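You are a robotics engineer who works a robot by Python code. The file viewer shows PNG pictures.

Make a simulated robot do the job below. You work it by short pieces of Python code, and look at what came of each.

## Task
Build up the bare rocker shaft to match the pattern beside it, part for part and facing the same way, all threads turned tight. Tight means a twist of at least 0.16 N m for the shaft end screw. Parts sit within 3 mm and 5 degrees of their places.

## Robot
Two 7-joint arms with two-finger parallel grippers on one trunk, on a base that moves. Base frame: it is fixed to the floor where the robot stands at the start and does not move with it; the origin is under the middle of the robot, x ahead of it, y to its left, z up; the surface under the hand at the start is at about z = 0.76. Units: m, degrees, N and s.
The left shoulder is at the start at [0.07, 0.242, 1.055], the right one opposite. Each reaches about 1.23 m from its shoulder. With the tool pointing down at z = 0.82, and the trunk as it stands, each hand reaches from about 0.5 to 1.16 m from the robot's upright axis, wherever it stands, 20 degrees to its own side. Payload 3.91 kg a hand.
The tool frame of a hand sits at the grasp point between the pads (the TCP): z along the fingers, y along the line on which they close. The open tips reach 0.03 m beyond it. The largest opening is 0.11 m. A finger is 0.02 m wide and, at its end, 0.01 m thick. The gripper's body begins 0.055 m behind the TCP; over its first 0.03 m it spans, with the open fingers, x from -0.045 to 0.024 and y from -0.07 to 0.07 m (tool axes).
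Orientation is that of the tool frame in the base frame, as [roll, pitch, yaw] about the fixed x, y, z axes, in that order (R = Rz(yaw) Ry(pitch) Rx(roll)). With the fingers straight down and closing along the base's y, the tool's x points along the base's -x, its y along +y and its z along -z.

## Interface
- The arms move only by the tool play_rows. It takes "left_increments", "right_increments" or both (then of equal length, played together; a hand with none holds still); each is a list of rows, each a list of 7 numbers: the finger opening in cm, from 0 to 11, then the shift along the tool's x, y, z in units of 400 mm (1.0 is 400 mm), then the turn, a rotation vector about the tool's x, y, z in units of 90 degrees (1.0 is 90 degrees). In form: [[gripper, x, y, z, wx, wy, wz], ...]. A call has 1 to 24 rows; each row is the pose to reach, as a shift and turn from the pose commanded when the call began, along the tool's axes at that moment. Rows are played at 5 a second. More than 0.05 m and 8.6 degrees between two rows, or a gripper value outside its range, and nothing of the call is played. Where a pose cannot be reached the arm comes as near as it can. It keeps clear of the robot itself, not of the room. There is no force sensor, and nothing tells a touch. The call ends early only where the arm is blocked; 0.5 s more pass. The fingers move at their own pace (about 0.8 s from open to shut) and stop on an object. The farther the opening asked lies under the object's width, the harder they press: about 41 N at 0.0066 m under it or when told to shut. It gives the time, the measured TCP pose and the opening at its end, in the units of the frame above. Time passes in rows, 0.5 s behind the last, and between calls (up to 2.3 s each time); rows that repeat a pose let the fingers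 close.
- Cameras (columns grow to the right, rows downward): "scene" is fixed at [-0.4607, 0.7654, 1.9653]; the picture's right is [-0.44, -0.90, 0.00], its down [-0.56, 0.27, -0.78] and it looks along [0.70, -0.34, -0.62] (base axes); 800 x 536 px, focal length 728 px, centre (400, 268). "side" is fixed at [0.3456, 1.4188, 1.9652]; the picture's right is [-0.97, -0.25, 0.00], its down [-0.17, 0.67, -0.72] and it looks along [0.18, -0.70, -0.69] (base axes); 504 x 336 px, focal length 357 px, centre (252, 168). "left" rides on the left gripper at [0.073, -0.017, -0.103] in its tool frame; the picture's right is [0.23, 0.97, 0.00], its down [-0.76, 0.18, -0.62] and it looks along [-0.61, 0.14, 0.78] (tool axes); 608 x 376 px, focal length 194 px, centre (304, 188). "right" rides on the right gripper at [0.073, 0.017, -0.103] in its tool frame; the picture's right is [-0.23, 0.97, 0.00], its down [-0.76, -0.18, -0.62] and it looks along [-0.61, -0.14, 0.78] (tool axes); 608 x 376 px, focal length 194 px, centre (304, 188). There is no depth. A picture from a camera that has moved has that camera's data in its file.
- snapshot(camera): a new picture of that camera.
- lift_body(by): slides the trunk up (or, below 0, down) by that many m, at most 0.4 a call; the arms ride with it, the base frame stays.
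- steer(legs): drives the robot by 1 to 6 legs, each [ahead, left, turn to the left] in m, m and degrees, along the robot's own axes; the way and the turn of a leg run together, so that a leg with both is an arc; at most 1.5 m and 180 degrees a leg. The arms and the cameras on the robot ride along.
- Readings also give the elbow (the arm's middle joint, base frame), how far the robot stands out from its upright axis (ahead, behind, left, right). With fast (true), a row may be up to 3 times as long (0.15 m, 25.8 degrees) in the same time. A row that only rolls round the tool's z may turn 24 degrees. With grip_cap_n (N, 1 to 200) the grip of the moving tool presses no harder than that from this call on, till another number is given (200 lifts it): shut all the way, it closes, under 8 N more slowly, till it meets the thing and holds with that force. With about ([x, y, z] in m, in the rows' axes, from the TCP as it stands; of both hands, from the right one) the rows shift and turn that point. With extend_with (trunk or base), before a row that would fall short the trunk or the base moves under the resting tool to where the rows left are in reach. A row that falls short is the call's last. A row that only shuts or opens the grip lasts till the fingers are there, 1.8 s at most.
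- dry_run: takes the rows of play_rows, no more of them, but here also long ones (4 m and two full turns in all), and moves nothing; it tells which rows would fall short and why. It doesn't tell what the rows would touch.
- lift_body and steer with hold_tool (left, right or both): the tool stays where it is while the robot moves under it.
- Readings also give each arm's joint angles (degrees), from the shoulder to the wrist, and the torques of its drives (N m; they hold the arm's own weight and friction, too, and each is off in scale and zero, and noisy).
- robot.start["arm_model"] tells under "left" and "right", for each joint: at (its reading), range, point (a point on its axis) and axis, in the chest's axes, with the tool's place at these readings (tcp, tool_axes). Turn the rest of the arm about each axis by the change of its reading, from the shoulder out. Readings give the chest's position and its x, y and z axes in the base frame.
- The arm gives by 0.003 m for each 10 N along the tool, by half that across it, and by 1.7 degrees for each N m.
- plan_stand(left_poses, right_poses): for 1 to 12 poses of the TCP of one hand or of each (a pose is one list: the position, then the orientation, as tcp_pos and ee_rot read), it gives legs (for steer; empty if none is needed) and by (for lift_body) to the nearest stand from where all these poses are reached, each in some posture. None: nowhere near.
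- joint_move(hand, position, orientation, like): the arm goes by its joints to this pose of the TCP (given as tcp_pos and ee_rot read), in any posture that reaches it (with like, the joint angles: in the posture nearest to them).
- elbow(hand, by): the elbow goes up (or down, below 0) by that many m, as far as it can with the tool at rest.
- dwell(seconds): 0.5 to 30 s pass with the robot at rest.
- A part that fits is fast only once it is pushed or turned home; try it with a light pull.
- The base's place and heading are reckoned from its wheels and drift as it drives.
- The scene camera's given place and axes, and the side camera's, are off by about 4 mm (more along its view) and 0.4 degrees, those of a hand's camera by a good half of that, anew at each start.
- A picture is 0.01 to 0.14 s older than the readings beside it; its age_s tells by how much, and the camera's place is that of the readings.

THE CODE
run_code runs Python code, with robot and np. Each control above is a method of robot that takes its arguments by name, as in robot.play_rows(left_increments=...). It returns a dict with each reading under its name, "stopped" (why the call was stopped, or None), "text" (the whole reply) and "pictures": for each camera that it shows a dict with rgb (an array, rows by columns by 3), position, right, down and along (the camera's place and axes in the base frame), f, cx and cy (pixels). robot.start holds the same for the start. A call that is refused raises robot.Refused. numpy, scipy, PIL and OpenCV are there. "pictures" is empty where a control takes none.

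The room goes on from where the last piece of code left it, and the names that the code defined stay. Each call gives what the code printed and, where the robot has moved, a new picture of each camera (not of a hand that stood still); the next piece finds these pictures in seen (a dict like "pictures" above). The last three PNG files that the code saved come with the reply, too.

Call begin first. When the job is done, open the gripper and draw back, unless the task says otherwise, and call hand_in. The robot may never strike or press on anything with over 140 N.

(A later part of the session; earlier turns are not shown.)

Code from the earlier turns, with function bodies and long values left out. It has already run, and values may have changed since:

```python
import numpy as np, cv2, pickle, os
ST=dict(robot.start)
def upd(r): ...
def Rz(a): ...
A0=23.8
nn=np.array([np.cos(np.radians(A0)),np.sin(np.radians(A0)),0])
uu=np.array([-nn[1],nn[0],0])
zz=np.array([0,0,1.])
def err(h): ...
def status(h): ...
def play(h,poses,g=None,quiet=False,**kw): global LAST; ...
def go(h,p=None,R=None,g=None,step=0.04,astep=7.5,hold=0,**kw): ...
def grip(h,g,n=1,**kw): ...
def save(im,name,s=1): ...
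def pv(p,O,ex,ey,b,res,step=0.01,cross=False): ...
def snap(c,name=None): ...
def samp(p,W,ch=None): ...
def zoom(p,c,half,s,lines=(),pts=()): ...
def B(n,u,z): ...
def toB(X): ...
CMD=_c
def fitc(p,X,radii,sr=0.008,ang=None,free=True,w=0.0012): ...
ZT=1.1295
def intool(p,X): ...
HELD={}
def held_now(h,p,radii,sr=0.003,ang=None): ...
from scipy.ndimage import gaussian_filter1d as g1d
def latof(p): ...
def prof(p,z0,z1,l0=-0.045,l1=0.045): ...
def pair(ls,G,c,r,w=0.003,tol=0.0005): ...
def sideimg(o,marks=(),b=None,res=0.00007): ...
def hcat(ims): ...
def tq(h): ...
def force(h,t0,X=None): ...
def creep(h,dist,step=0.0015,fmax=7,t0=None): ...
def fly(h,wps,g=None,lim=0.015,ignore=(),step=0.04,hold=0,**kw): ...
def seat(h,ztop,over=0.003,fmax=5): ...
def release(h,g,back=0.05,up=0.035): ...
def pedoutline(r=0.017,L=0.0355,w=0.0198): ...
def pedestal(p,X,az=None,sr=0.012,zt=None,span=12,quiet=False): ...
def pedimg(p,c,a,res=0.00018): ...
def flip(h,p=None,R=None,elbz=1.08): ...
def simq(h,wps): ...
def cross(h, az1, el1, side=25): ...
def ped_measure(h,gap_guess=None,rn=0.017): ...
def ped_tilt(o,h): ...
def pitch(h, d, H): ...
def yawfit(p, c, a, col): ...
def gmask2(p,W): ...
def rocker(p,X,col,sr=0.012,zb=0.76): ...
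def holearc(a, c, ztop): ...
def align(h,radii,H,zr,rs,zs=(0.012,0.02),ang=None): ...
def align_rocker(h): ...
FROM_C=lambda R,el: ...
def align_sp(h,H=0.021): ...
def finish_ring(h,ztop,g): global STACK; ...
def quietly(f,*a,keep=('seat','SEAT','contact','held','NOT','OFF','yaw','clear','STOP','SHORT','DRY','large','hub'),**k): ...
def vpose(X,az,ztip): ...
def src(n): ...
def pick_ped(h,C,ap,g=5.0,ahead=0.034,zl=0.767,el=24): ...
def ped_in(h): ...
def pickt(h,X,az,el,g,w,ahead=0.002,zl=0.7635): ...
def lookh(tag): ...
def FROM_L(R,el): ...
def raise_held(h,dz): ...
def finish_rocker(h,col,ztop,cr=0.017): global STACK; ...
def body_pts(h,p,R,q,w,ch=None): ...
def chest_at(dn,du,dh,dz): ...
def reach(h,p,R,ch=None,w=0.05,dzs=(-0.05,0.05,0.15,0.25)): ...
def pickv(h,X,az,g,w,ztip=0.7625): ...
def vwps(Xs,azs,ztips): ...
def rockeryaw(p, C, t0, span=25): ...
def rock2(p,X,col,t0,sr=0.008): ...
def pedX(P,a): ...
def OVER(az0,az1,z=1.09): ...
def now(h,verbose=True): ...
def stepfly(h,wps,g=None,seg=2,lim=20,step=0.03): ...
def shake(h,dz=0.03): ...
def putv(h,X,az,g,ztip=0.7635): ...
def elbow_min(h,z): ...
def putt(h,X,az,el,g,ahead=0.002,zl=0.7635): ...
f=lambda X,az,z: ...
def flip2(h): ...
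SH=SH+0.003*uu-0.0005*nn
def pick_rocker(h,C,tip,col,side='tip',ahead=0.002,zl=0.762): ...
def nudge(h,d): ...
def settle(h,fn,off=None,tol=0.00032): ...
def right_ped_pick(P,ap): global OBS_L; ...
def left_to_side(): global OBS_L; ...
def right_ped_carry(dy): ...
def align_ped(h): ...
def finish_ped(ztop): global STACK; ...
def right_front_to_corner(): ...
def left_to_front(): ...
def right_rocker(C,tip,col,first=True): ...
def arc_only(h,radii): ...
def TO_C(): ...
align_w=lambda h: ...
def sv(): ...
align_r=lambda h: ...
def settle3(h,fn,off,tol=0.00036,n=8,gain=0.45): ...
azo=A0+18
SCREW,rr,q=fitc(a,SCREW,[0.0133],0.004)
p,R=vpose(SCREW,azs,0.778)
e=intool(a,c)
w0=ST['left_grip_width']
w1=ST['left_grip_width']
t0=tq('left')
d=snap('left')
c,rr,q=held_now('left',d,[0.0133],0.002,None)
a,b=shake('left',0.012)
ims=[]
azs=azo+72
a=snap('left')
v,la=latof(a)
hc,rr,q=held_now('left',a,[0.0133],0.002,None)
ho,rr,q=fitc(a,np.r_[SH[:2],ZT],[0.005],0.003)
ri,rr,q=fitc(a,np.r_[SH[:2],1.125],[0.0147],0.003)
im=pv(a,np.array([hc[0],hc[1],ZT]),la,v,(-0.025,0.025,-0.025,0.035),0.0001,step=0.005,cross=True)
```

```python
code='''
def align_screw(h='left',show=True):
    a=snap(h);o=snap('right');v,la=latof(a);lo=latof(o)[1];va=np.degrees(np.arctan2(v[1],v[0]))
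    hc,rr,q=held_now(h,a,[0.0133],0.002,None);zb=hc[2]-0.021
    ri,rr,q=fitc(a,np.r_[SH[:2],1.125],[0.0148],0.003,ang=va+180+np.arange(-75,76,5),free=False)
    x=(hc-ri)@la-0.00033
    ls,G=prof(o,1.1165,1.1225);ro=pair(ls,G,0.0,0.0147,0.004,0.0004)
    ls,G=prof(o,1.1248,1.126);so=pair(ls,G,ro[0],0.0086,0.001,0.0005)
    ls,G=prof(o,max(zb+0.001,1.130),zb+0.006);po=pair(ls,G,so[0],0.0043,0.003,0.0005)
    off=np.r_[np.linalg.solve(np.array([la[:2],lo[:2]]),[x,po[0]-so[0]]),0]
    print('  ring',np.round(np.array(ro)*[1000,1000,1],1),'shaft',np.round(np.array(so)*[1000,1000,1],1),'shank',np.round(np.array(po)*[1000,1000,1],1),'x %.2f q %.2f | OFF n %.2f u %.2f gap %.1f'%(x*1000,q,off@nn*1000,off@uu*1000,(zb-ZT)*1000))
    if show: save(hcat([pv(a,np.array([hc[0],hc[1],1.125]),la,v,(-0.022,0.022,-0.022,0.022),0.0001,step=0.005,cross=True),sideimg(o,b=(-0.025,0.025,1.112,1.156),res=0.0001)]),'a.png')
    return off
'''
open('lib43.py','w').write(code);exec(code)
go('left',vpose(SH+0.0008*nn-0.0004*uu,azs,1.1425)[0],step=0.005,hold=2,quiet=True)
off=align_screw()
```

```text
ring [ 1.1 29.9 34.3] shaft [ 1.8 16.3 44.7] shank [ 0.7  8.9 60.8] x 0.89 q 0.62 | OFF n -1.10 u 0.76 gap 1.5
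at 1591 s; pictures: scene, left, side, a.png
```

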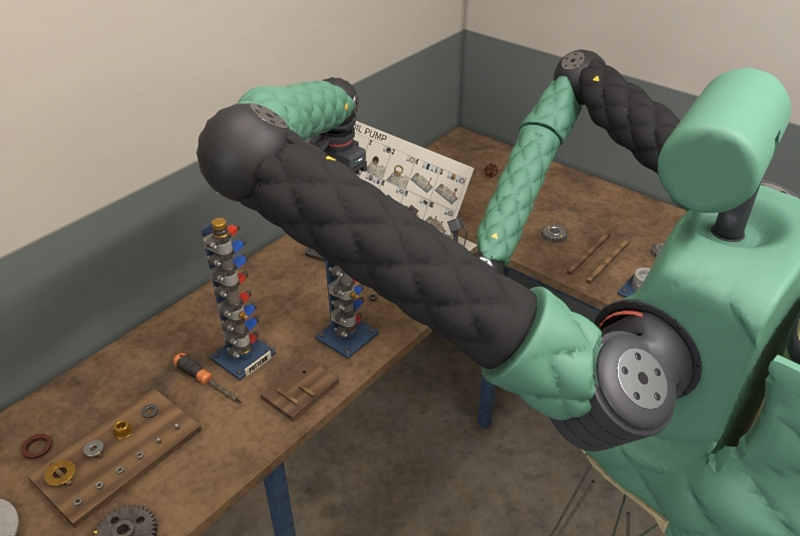

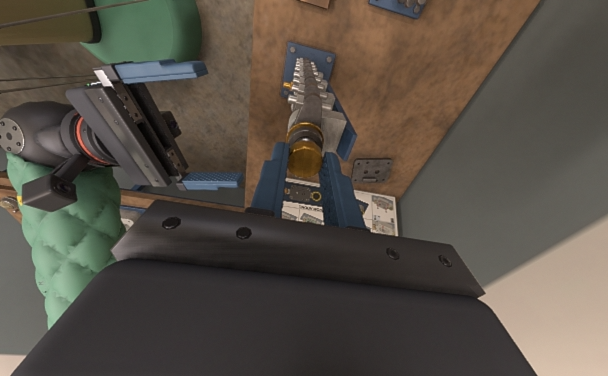

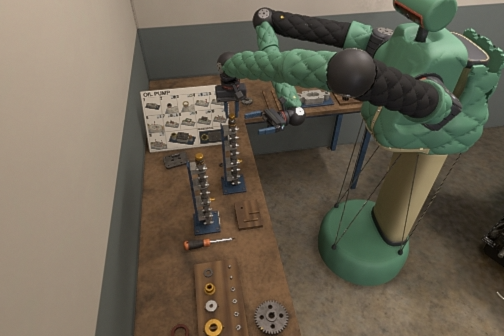

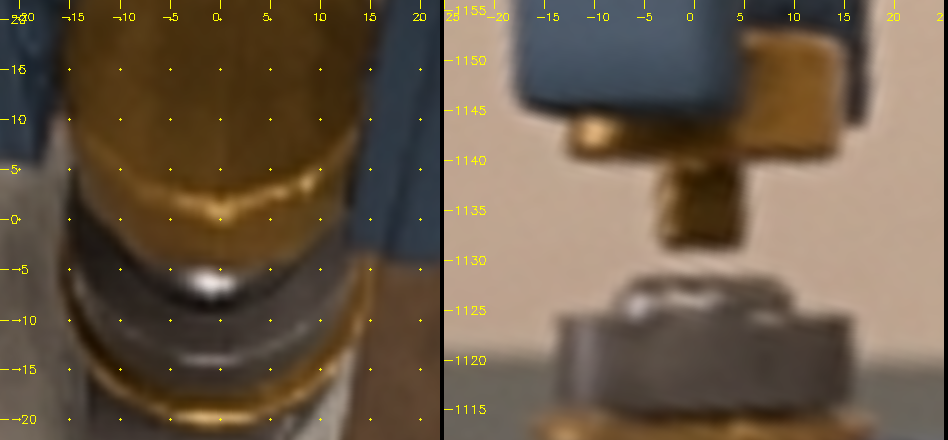

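```python
code=open('lib43.py').read().replace("ls,G=prof(o,1.1248,1.126);so=pair(ls,G,ro[0],0.0086,0.001,0.0005)","so=(ro[0]-0.00015,0,0)")
open('lib43.py','w').write(code);exec(code)
off=align_screw()
print(settle3('left',align_screw,off,tol=0.0004,n=4))
```

```text
ring [ 1.1 29.9 36.8] shaft [0.9 0.  0. ] shank [ 0.7  8.9 64.9] x 0.32 q 0.56 | OFF n -0.36 u 0.11 gap 1.5
True
at 1591 s; pictures: a.png
```

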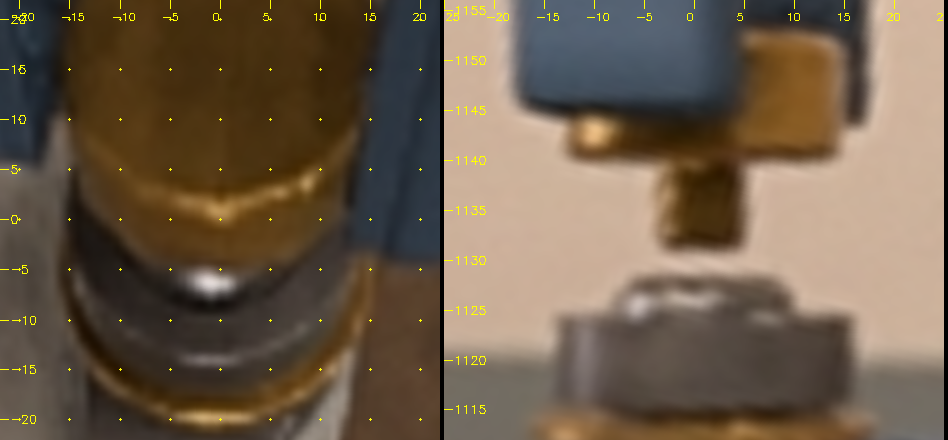

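```python
go('left',CMD['left'][0]+0.0005*nn-0.0001*uu-0.001*zz,hold=1,quiet=True)
off=align_screw(show=False);z0=CMD['left'][0][2]
ok=creep('left',0.009,step=0.00075,fmax=3.2);print(ok,'travel',z0-CMD['left'][0][2])
off=align_screw()
```

```text
ring [ 1.1 29.8 38.5] shaft [0.9 0.  0. ] shank [ 1.5  8.8 69.9] x -1.04 q 0.66 | OFF n 1.12 u -0.21 gap 0.7
 z 1.1708 F n,u,z [ 0.2 -0.3 -0.5] err [-0.5 -1.1  1.7]
 z 1.1700 F n,u,z [ 0.3 -1.2 -1.8] err [-0.3 -1.4  1.5]
 z 1.1693 F n,u,z [ 0.4 -0.3 -2.6] err [-0.2 -1.6  1.7]
 z 1.1685 F n,u,z [ 1.  -0.1  1.4] err [-0.1 -1.7  2.3]
 z 1.1678 F n,u,z [ 1.  -0.2 -0.7] err [ 0.  -0.9  1.1]
 z 1.1670 F n,u,z [0.7 0.  0.5] err [ 0.  -0.9  1.9]
 z 1.1663 F n,u,z [1.4 0.1 2.9] err [ 0.  -0.9  2.7]
 z 1.1655 F n,u,z [ 0.6 -0.   6.1] err [ 0.  -0.9  3.4]
contact
False travel 0.006000000000000227
  ring [ 1.1 29.8 38.1] shaft [0.9 0.  0. ] shank [ 1.1  8.7 77.6] x -0.33 q 0.66 | OFF n 0.35 u -0.02 gap -2.5
at 1595 s; pictures: scene, left, side, a.png
```

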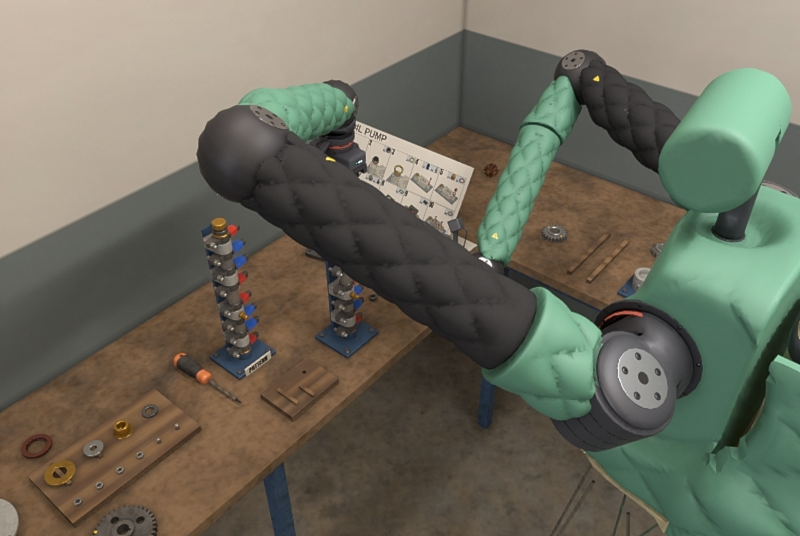

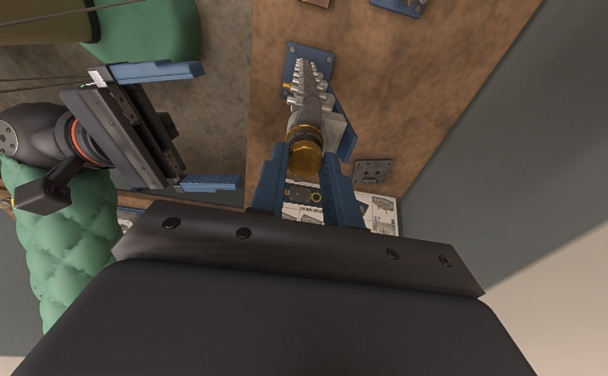

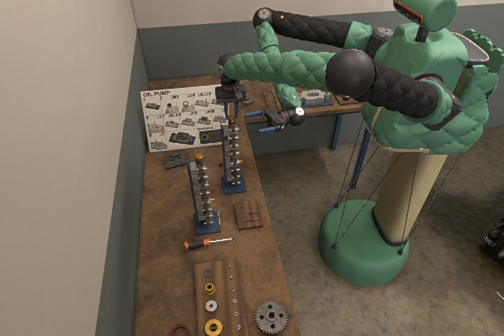

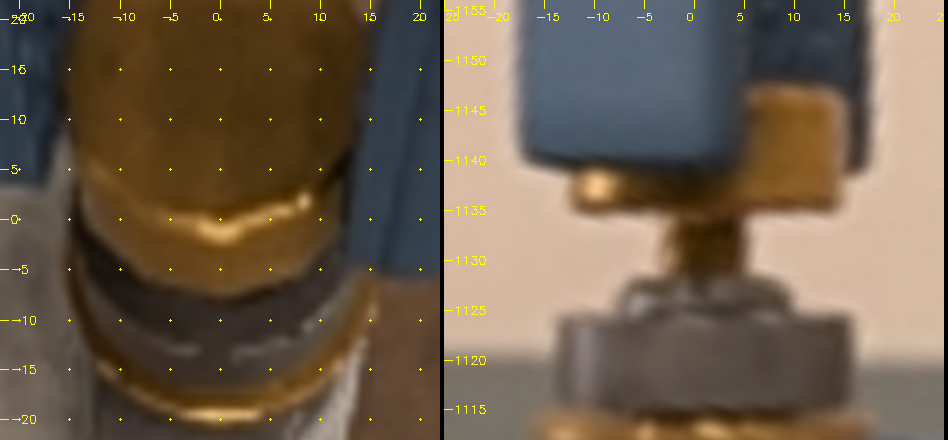

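```python
code='''
def toolaz(h='left'):
    R=CMD[h][1];return np.degrees(np.arctan2(R[1,0],R[0,0]))
def roll(deg,step=15,h='left',hold=0,**kw):
    # deg>0: clockwise seen from above
    p,R=CMD[h];n=max(1,int(np.ceil(abs(deg)/step-1e-6)))
    ps=[(p,Rz(-deg*(i+1)/n)@R) for i in range(n)]
    return play(h,ps+[ps[-1]]*hold,quiet=True,**kw)
def headz(o=None):
    # gap between the head's underside and the shaft end, from the level camera
    o=o or snap('right');v,lo=latof(o);zs=np.arange(1.118,1.156,0.0001);O=np.array([SH[0],SH[1],0])
    def col(l0,l1):
        ls=np.arange(l0,l1,0.0003);P=O+ls[None,:,None]*lo+zs[:,None,None]*zz
        return samp(o,P.reshape(-1,3)).reshape(len(zs),len(ls),3).mean(1)
    out=[]
    for l0,l1 in((-0.0115,-0.0095),(0.0115,0.0135)):
        c=g1d(col(l0,l1)[:,2],2);g=np.gradient(c);i=np.argmax(np.where(zs<1.127,g,-9));j=np.argmin(np.where(zs>zs[i]+0.001,g,9))
        out.append((zs[j]-zs[i])*1000)
    return np.round(out,1)
'''
open('lib44.py','w').write(code);exec(code)
grip('left',0,2,grip_cap_n=15,quiet=True);t0=tq('left');print('start',t0[6],ST['left_grip_width'],headz(),ST['left_joint angles'][6])
for i in range(6):
    roll(45);e,a_=err('left');print(round(toolaz()),'j7',ST['left_joint angles'][6],'T',tq('left')[6],'w',ST['left_grip_width'],'err',np.round(e,1),np.round(a_,1),'F',np.round(force('left',t0),1),'gap over ring',headz())
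    if abs(tq('left')[6]-t0[6])>0.3: break
o=snap('right');save(sideimg(o,b=(-0.025,0.025,1.112,1.156),res=0.0001),'a.png')
```

```text
start -0.1 0.0259 [ 9.6 10.1] 151.5
69 j7 109.2 T -0.05 w 0.0259 err [ 0.1 -0.9  3.2] [ 0.2 -0.3 -0.1] F [ 2.1 -1.4 -1.3] gap over ring [ 9.6 10.1]
24 j7 65.7 T -0.14 w 0.0259 err [-0.  -0.6  3. ] [ 0.  -0.3 -0. ] F [-0.2 -0.4 -3.8] gap over ring [9.4 9.7]
-21 j7 21.8 T 0.22 w 0.0259 err [-0.  -0.6  2.9] [ 0.2 -0.2 -0.2] F [-1.  -1.3 -4.8] gap over ring [ 9.3 10. ]
at 1599 s; pictures: scene, left, side, a.png
```

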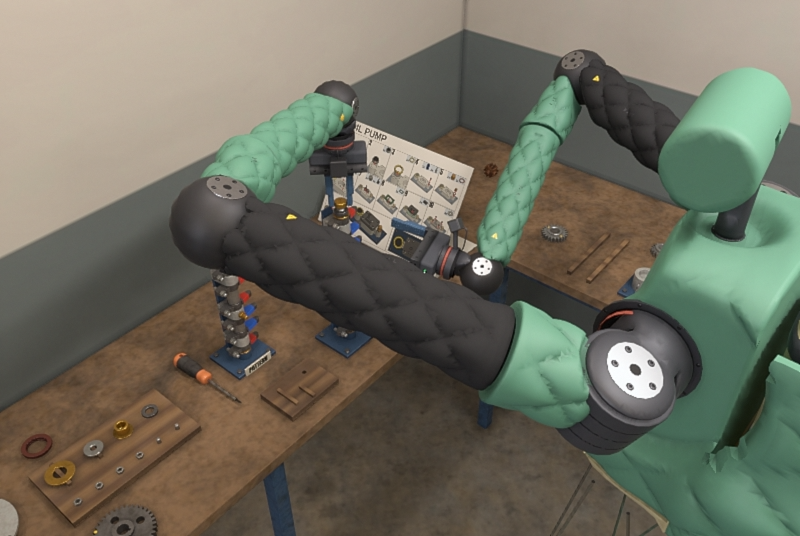

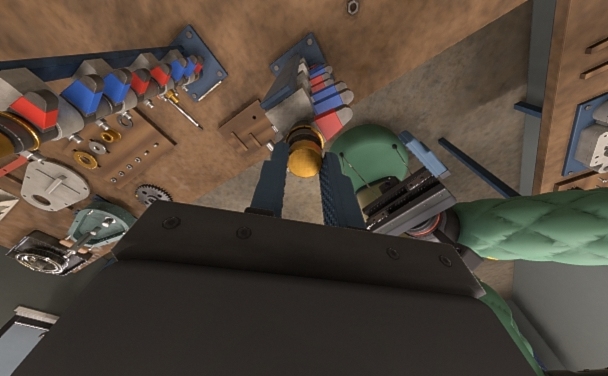

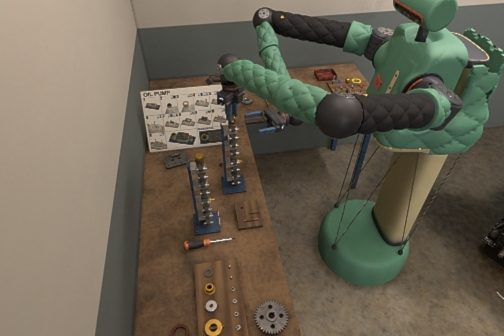

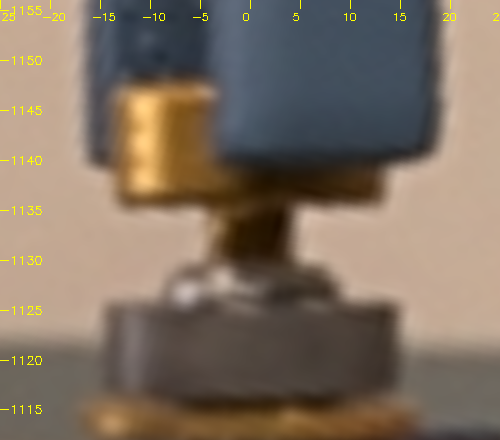

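```python
code='''
def T7(n=10,h='left'):
    v=[]
    for i in range(n):
        upd(robot.dwell(seconds=0.5));v.append(tq(h)[6])
    return np.array(v)
'''
open('lib45.py','w').write(code);exec(code)
v=T7(16);print(v,v.mean(),v.std())
for i in range(3):
    roll(55);e,a_=err('left');v=T7(5);print(round(toolaz()),'j7',ST['left_joint angles'][6],'T',v.mean().round(3),v.std().round(3),'w',ST['left_grip_width'],'err',np.round(e,1),np.round(a_,1),'gap over ring',headz())
o=snap('right');save(sideimg(o,b=(-0.025,0.025,1.112,1.156),res=0.0001),'a.png');now('left')
```

```text
[-0.16 -0.09 -0.04  0.   -0.04 -0.01  0.09  0.   -0.15 -0.14 -0.03  0.    0.17 -0.02 -0.09 -0.18] -0.043125000000000004 0.0894929291899645
-76 j7 -31.8 T -0.098 0.121 w 0.0259 err [-0.5 -0.9  2.6] [ 0.4 -0.2  0.2] gap over ring [9.1 9.6]
-131 j7 -86.3 T -0.056 0.11 w 0.0259 err [-0.5 -0.8  2.4] [-0.  -0.5 -0.1] gap over ring [8.7 9.4]
174 j7 -141.0 T -0.014 0.046 w 0.0259 err [-0.3 -1.   2.1] [ 0.1 -0.2 -0.2] gap over ring [8.4 8.9]
  now {'shaft': (11, 'finger'), 'stack': (13, 'finger')} elb [-0.23  0.45  1.37]
at 1618 s; pictures: scene, left, side, a.png
```

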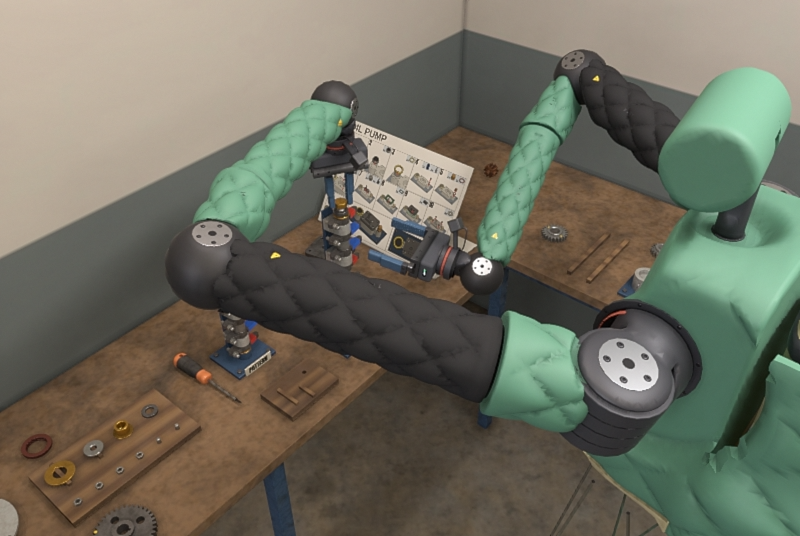

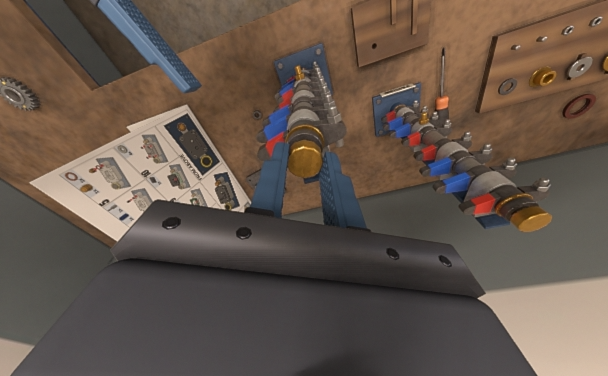

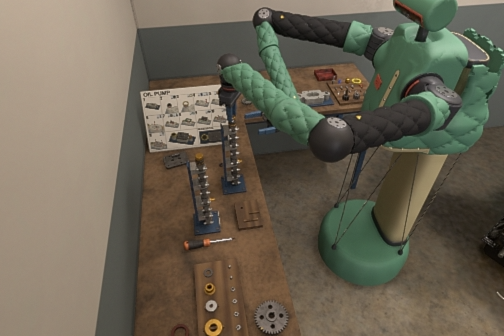

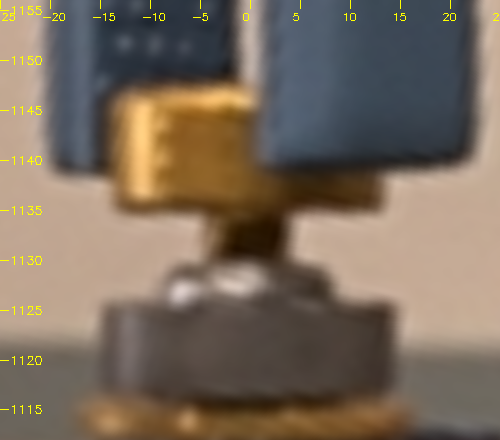

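```python
t0=tq('left');g0=headz()
go('left',CMD['left'][0]+0.003*zz,hold=1,quiet=True);print('pull: err',np.round(err('left')[0],1),'F',np.round(force('left',t0),1),'gap',g0,headz(),'w',ST['left_grip_width'])
go('left',CMD['left'][0]-0.003*zz,hold=1,quiet=True);print('back: err',np.round(err('left')[0],1),headz())
```

```text
pull: err [-0.2 -1.  -0.8] F [ 0.6 -1.5 -7.8] gap [8.4 8.9] [8.4 8.6] w 0.0259
back: err [-0.2 -1.   2.2] [8.4 9.1]
at 1619 s; pictures: scene, side
```

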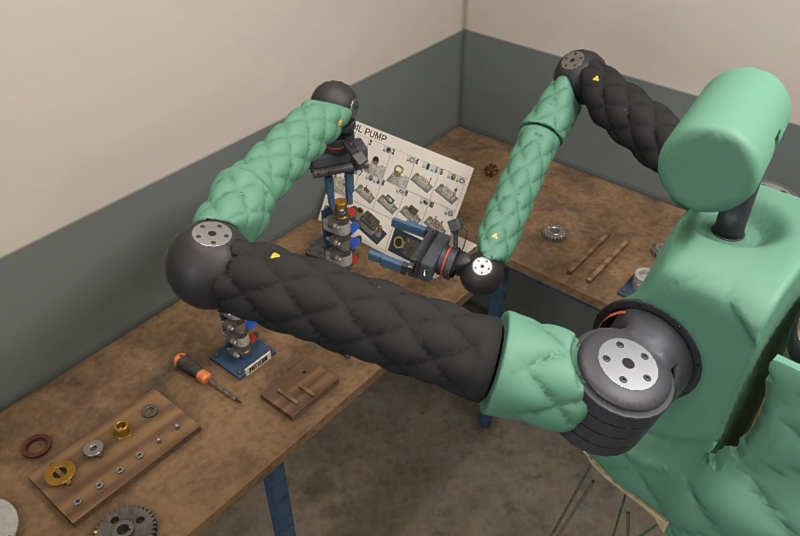

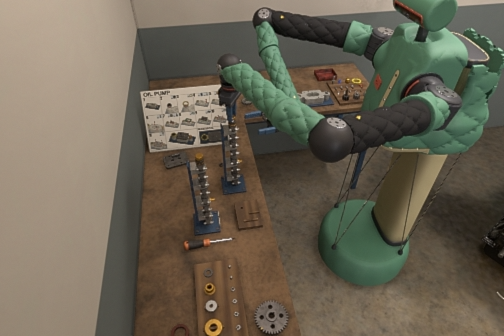

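```python
code='''
def regrip(back=300,cap=10,dz=0.0):
    grip('left',3.8,3,quiet=True)
    if dz: go('left',CMD['left'][0]-dz*zz,quiet=True)
    roll(-back/2,step=20);roll(-back/2,step=20,hold=1)
    grip('left',0,6,grip_cap_n=cap,quiet=True);print(' regrip w',ST['left_grip_width'],'j7',ST['left_joint angles'][6],'elb %.2f'%ST['left_elbow'][2],'gap',headz())
def stroke(deg,n,pitch=0.0014):
    for i in range(n):
        go('left',CMD['left'][0]-pitch*deg/n/360*zz,quiet=True);roll(deg/n);e,a_=err('left')
        print('  az',round(toolaz()),'T',tq('left')[6],'w',ST['left_grip_width'],'err',np.round(e,1),np.round(a_,1),'gap',headz())
'''
open('lib46.py','w').write(code);exec(code)
for k in range(3):
    regrip(dz=0.001 if k==0 else 0);stroke(300,3)
o=snap('right');save(sideimg(o,b=(-0.025,0.025,1.112,1.156),res=0.0001),'a.png')
```

```text
regrip w 0.0267 j7 152.0 elb 1.52 gap [8.5 9.1]
  az 14 T 0.02 w 0.0267 err [-0.  -0.9  0.8] [ 0.1  0.1 -0.4] gap [8.2 9. ]
  az -86 T 0.03 w 0.0267 err [-2.  -0.2  1. ] [ 0.1 -0.1 -0.3] gap [7.9 7.9]
  az 174 T 0.05 w 0.0267 err [-1.6 -0.5  1.2] [ 0.2 -0.  -0.6] gap [7.3 8. ]
 regrip w 0.0266 j7 152.1 elb 1.52 gap [7.4 8. ]
  az 14 T 0.05 w 0.0266 err [-0.9 -2.1 -0. ] [ 0.2  0.1 -0.3] gap [6.6 7.4]
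  az -86 T 0.09 w 0.0266 err [0.3 0.2 1.8] [ 0.  -0.4 -0.2] gap [6.5 6.7]
  az 174 T -0.06 w 0.0266 err [ 0.8 -0.3  1.8] [ 0.1 -0.5 -0.6] gap [6.3 6.5]
 regrip w 0.0269 j7 152.6 elb 1.52 gap [6.1 6.4]
  az 14 T -0.11 w 0.0269 err [-1.1  0.9  1.2] [ 0.1  0.1 -0.2] gap [5.5 6.4]
  az -86 T -0.05 w 0.0263 err [-0.9  0.7  1.3] [ 0.3 -0.1 -0.2] gap [5.4 5.6]
  az 174 T -0.17 w 0.0263 err [-0.7 -0.8  1.1] [ 0.3 -0.4 -0.2] gap [4.7 5.3]
at 1662 s; pictures: scene, left, side, a.png
```

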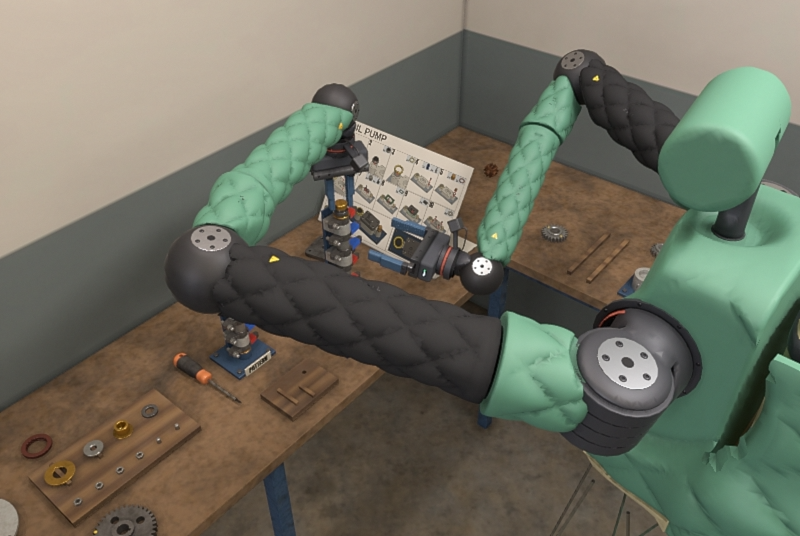

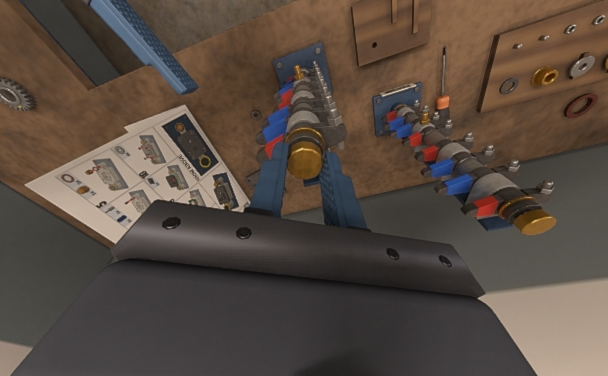

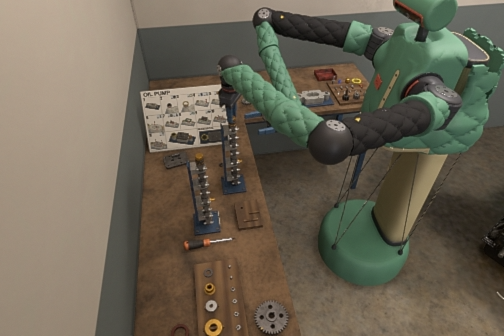

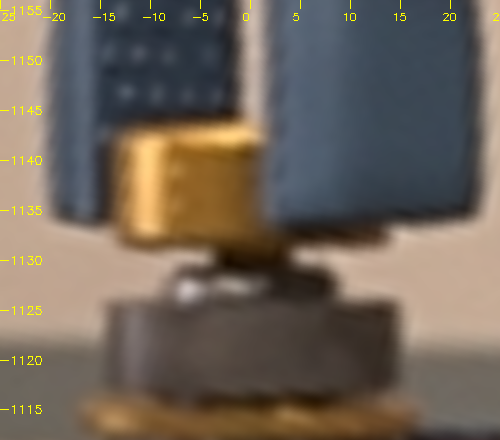

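```python
def fine(n,deg=30,k=6,tmax=0.2,pitch=0.0014):
    for i in range(n):
        go('left',CMD['left'][0]-pitch*deg/360*zz,quiet=True);roll(deg,step=10);e,a_=err('left');v=T7(k)
        print('  az',round(toolaz()),'T %.2f'%v.mean(),'w',ST['left_grip_width'],'err',np.round(e,1),np.round(a_,1),'gap',headz())
        if abs(v.mean()+0.02)>tmax: return True
    return False
regrip();v=T7(20);print('baseline',v.mean().round(3))
hit=fine(10);print(hit)
o=snap('right');save(sideimg(o,b=(-0.025,0.025,1.112,1.156),res=0.0001),'a.png')
```

```text
regrip w 0.0272 j7 152.5 elb 1.51 gap [4.7 5.4]
baseline -0.034
  az 84 T 0.04 w 0.0272 err [-0.7 -1.2  0.4] [ 0.4 -0.3 -0.3] gap [4.7 5.2]
  az 54 T 0.05 w 0.0272 err [-0.7 -1.1  0.4] [ 0.2 -0.4 -0. ] gap [4.6 5.2]
  az 24 T -0.07 w 0.0272 err [-0.6 -0.9  0.5] [-0.1 -0.4 -0.4] gap [4.  4.8]
  az -6 T -0.04 w 0.0266 err [-0.7 -1.1  0.6] [ 0.2 -0.4 -0.4] gap [3.9 4.6]
  az -36 T -0.04 w 0.0266 err [-0.5 -1.1  0.5] [ 0.2 -0.2 -0.4] gap [3.9 4.6]
  az -66 T -0.05 w 0.0266 err [-0.5 -1.1  0.5] [ 0.2 -0.1 -0.3] gap [3.9 4.3]
  az -96 T 0.07 w 0.0266 err [-0.5 -0.1  1.3] [ 0.5 -0.3 -0.4] gap [3.9 4.1]
  az -126 T -0.00 w 0.0269 err [-0.4  0.2  1.6] [ 0.4 -0.3 -0.1] gap [3.7 4.2]
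  az -156 T -0.08 w 0.0264 err [-0.1 -1.6  1.7] [-0.1  0.1  0.1] gap [3.7 4.4]
  az 174 T -0.09 w 0.0271 err [ 0.2 -1.9  1.5] [ 0.1 -0.3  0. ] gap [3.6 4.4]
False
at 1723 s; pictures: scene, side, a.png
```

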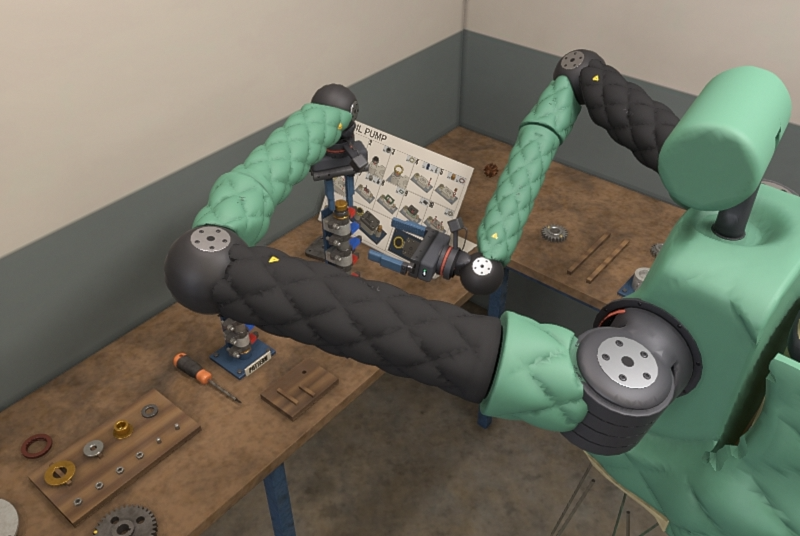

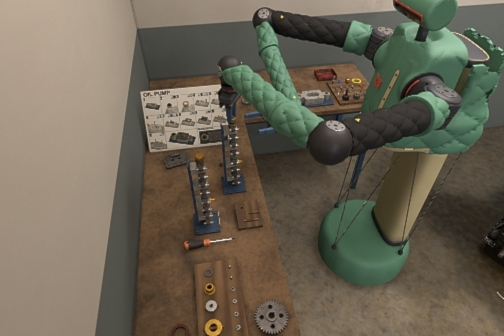

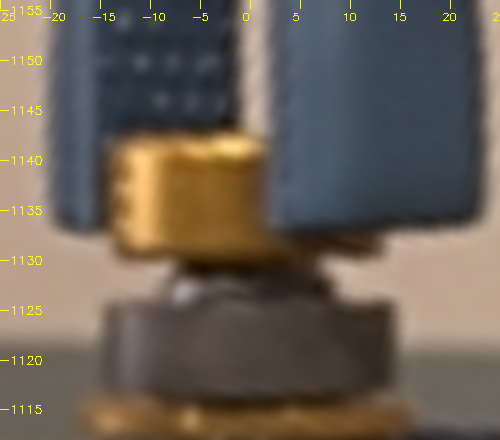

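```python
import inspect
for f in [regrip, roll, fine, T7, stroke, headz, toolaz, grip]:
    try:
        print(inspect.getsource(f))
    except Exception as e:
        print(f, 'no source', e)
print(status('left'))
```

```text
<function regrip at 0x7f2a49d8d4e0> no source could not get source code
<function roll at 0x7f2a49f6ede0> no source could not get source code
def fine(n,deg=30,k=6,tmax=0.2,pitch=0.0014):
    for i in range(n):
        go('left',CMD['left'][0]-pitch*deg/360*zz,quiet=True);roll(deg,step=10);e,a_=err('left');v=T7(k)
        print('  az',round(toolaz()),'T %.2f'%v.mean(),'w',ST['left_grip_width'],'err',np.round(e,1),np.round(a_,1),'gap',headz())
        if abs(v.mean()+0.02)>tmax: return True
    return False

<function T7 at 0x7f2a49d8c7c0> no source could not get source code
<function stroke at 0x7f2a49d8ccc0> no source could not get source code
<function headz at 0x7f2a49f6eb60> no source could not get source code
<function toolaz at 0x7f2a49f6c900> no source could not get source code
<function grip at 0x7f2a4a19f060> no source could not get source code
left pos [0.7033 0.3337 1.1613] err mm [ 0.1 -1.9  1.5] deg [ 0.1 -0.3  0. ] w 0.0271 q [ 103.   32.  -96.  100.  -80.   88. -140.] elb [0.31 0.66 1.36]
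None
at 1723 s; pictures: none, as the robot has not moved
```

```python
import dis
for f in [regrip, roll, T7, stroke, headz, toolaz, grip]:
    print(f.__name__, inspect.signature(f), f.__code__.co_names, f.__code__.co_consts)
print(CMD['left'], SH)
r=robot.snapshot(camera='right')
from PIL import Image
im=r['pictures']['right']['rgb']
Image.fromarray(im).resize((1216,752),Image.LANCZOS).save('r.png')
r=robot.snapshot(camera='left')
im=r['pictures']['left']['rgb']
Image.fromarray(im).resize((1216,752),Image.LANCZOS).save('l.png')
```

```text
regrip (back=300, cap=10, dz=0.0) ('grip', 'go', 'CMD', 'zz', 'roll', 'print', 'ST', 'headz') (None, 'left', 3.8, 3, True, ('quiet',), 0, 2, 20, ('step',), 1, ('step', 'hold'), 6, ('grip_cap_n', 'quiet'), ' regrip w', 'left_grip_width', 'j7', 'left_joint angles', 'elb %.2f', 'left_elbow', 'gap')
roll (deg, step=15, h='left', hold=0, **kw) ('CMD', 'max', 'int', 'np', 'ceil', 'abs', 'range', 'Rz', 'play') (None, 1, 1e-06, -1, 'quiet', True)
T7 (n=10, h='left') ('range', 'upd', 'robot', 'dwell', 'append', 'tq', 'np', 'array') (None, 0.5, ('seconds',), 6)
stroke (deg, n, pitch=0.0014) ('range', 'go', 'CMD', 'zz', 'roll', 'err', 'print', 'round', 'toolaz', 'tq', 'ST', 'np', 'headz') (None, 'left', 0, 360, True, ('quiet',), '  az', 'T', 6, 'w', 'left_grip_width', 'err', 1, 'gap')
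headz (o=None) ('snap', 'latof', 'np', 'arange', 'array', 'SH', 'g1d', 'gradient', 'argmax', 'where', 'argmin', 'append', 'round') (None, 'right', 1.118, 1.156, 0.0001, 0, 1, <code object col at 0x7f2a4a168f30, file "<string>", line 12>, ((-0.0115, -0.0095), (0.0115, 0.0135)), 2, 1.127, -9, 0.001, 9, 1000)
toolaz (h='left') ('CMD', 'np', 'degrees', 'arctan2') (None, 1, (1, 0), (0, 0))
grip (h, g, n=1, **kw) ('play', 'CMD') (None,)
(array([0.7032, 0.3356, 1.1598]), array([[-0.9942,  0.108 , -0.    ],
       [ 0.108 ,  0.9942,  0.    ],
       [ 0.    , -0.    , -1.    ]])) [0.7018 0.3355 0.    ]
at 1723 s; pictures: r.png, l.png
```

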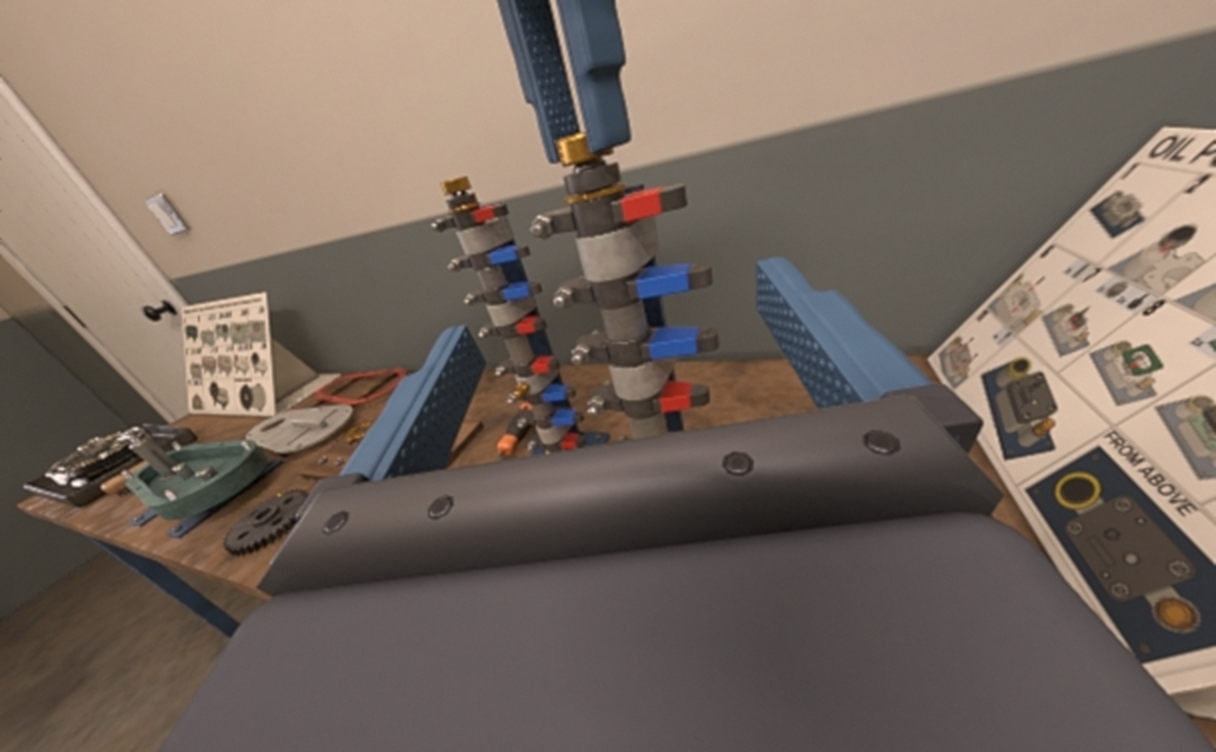

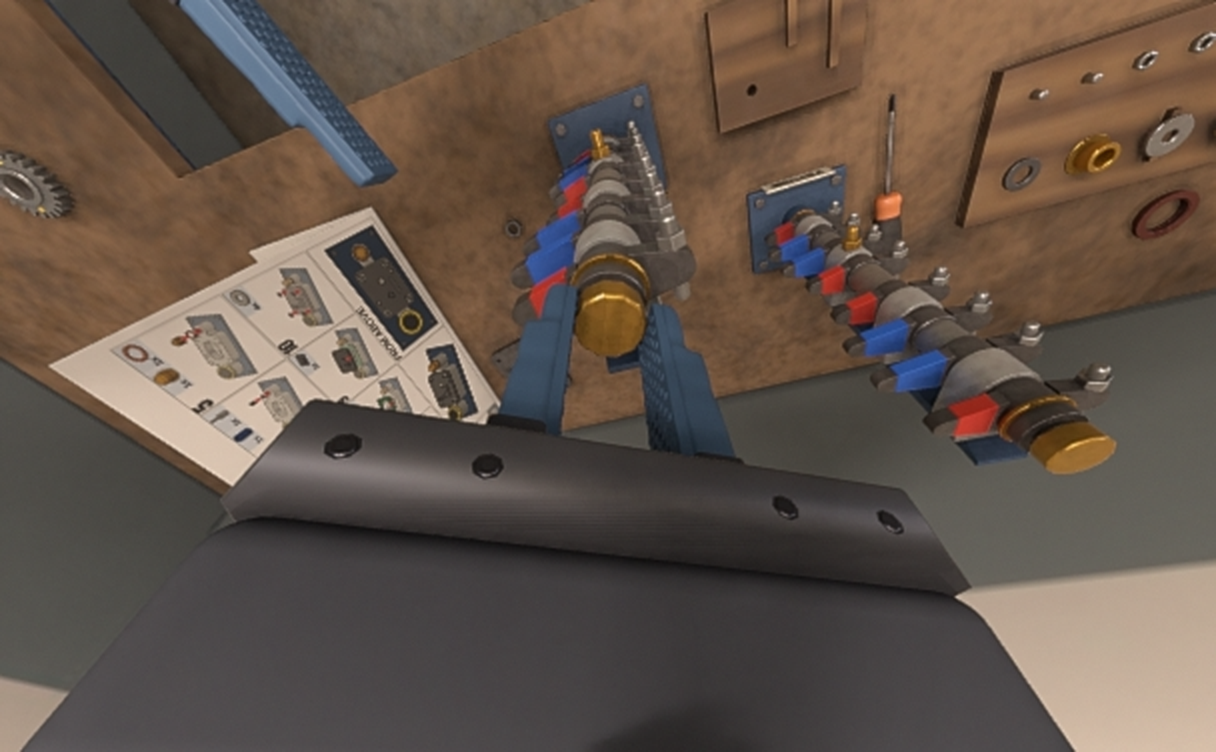

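```python
regrip(back=300,cap=20)
v=T7(24); print('base %.3f sd %.3f'%(v.mean(),v.std()), err('left'))
def crop_l(name=None):
    r=robot.snapshot(camera='left'); im=r['pictures']['left']['rgb']
    return im[110:200,260:350]
ims=[crop_l()]
for i in range(4):
    roll(10,step=5); v=T7(16); e,a_=err('left')
    print('az',round(toolaz()),'T %.3f sd %.3f'%(v.mean(),v.std()),'w',ST['left_grip_width'],np.round(e,1),np.round(a_,2),headz())
    ims.append(crop_l())
    if v.mean()<-0.3: break
Image.fromarray(np.hstack(ims)).resize((360*len(ims),360),Image.LANCZOS).save('l.png')
```

```text
regrip w 0.0266 j7 152.8 elb 1.51 gap [3.9 4.3]
base -0.046 sd 0.089 (array([ 0.3986, -1.5507,  0.9667]), array([ 0.2124, -0.2343, -0.1003]))
az 104 T -0.341 sd 0.093 w 0.0266 [ 0.5 -1.5  1. ] [ 0.41 -0.    0.1 ] [3.8 4.3]
at 1751 s; pictures: scene, left, side, l.png
```

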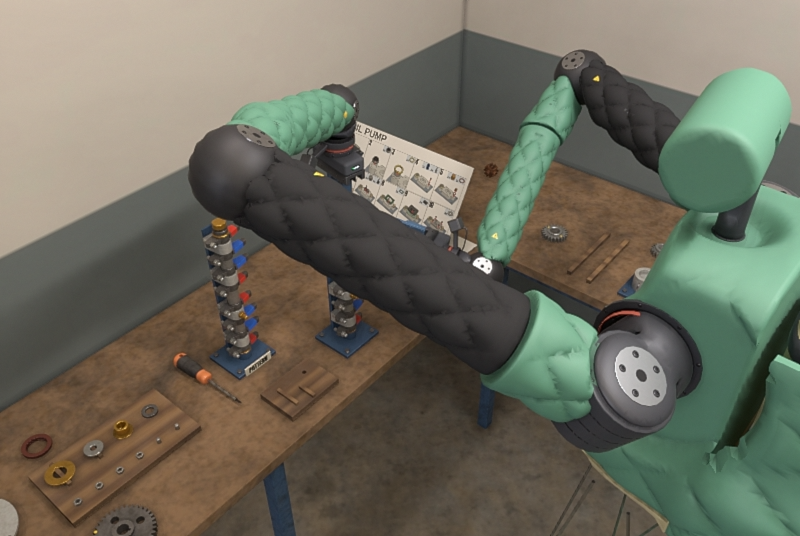

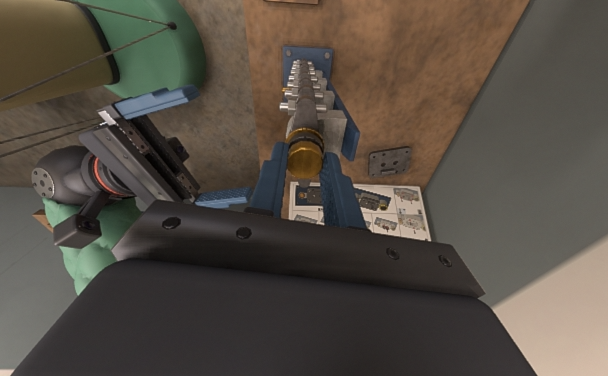

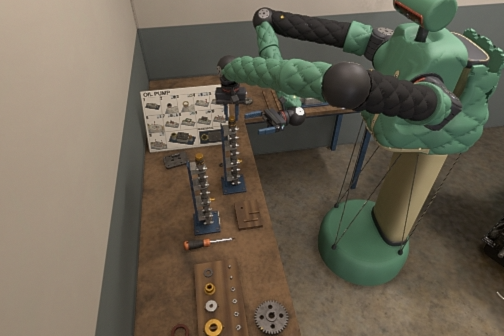

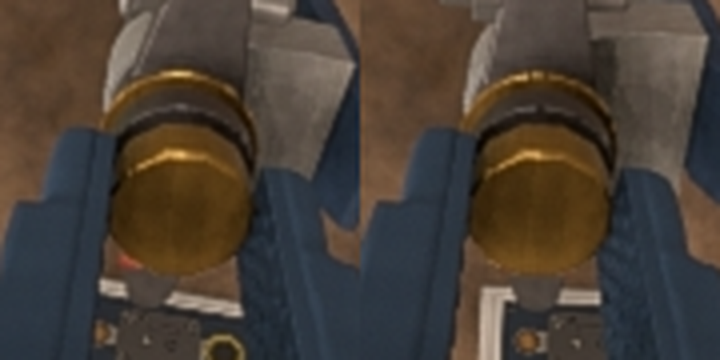

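```python
ims=[crop_l()]
for i in range(4):
    roll(4,step=4); v=T7(16); e,a_=err('left')
    print('az',round(toolaz()),'T %.3f sd %.3f'%(v.mean(),v.std()),'w',ST['left_grip_width'],np.round(e,1),np.round(a_,2),headz())
    ims.append(crop_l())
    if v.mean()<-0.45: break
Image.fromarray(np.hstack(ims)).resize((360*len(ims),360),Image.LANCZOS).save('l.png')
```

```text
az 100 T -0.215 sd 0.082 w 0.0266 [ 0.3 -1.6  1.2] [-0.16 -0.23  0.3 ] [4.1 3.9]
az 96 T -0.117 sd 0.096 w 0.0265 [ 0.3 -1.3  1.4] [ 0.12 -0.19 -0.  ] [4.1 4. ]
az 92 T -0.126 sd 0.075 w 0.0265 [-1.  -0.6  2.3] [ 0.21 -0.19  0.1 ] [3.8 4.2]
az 88 T -0.252 sd 0.128 w 0.0264 [-1.1 -0.6  2.4] [ 0.1 -0.1  0.4] [3.8 4.2]
at 1786 s; pictures: scene, left, side, l.png
```

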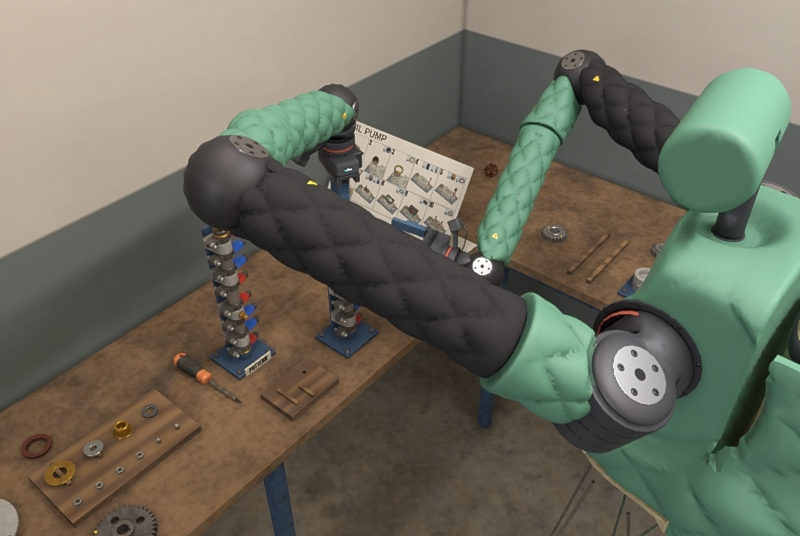

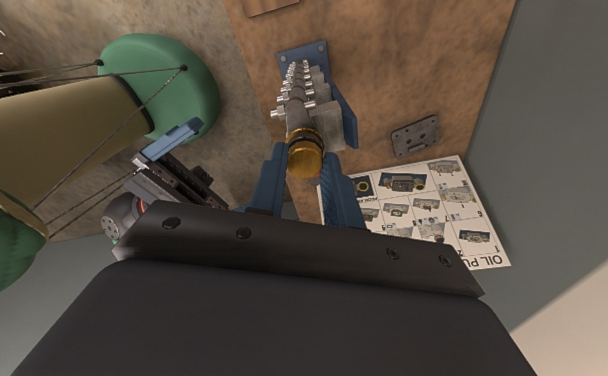

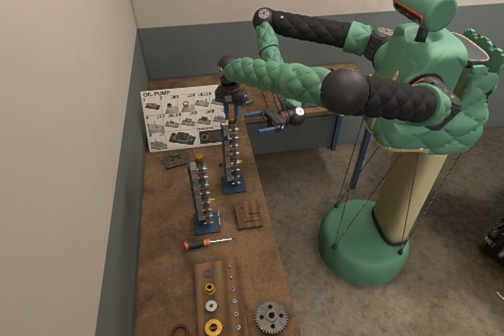

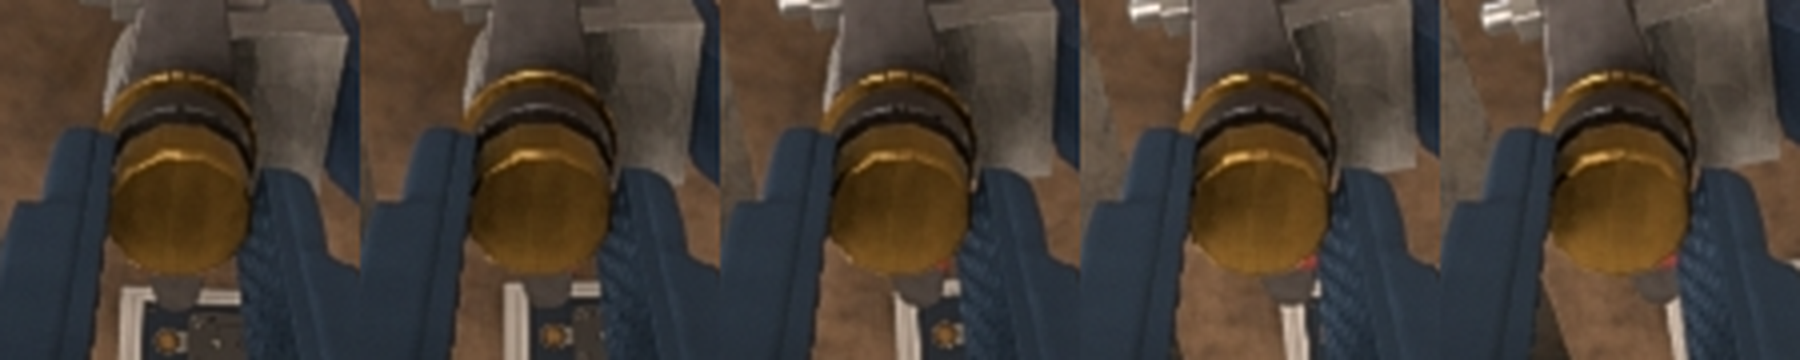

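```python
import cv2
from scipy.ndimage import map_coordinates, gaussian_filter
def proj(o,P):
    P=np.asarray(P)-np.array(o['position']);z=P@np.array(o['along'])
    return np.stack([o['cx']+o['f']*(P@np.array(o['right']))/z,o['cy']+o['f']*(P@np.array(o['down']))/z],-1)
def headtop(o,z=1.1445,half=0.02,res=0.0001,c=None):
    c=SH if c is None else c
    s=np.arange(-half,half,res);X,Y=np.meshgrid(s,s)
    P=np.stack([c[0]-Y,c[1]-X,np.full_like(X,z)],-1)
    uv=proj(o,P)
    return np.stack([map_coordinates(o['rgb'][...,k].astype(float),[uv[...,1]-0.5,uv[...,0]-0.5],order=3) for k in range(3)],-1)
def avgsnap(cam,n=4):
    os_=[robot.snapshot(camera=cam)['pictures'][cam] for _ in range(n)]
    o=dict(os_[0]);o['rgb']=np.mean([x['rgb'].astype(float) for x in os_],0);return o
H=[];OO=[]
o=avgsnap('left');OO.append(o);H.append(headtop(o))
for i in range(4):
    roll(5,step=5); v=T7(12); e,a_=err('left')
    print('az',round(toolaz()),'T %.3f sd %.3f'%(v.mean(),v.std()),'w',ST['left_grip_width'],np.round(e,1),np.round(a_,2),headz())
    o=avgsnap('left');OO.append(o);H.append(headtop(o))
    if v.mean()<-0.5: break
Image.fromarray(np.clip(np.hstack(H)*1.6,0,255).astype(np.uint8)).save('l.png')
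```

```text
az 83 T -0.179 sd 0.064 w 0.0264 [-1.  -0.6  2.5] [0.01 0.1  0.1 ] [3.8 4. ]
az 78 T -0.206 sd 0.076 w 0.0264 [-1.  -0.4  2.6] [-0.02 -0.1   0.2 ] [3.8 4. ]
az 73 T -0.181 sd 0.074 w 0.0263 [-1.  -0.5  2.7] [ 0.1  -0.03  0.1 ] [3.7 4.3]
az 68 T -0.292 sd 0.117 w 0.0264 [-1.  -0.7  2.7] [0.17 0.15 0.1 ] [3.7 4.2]
at 1813 s; pictures: scene, left, side, l.png
```

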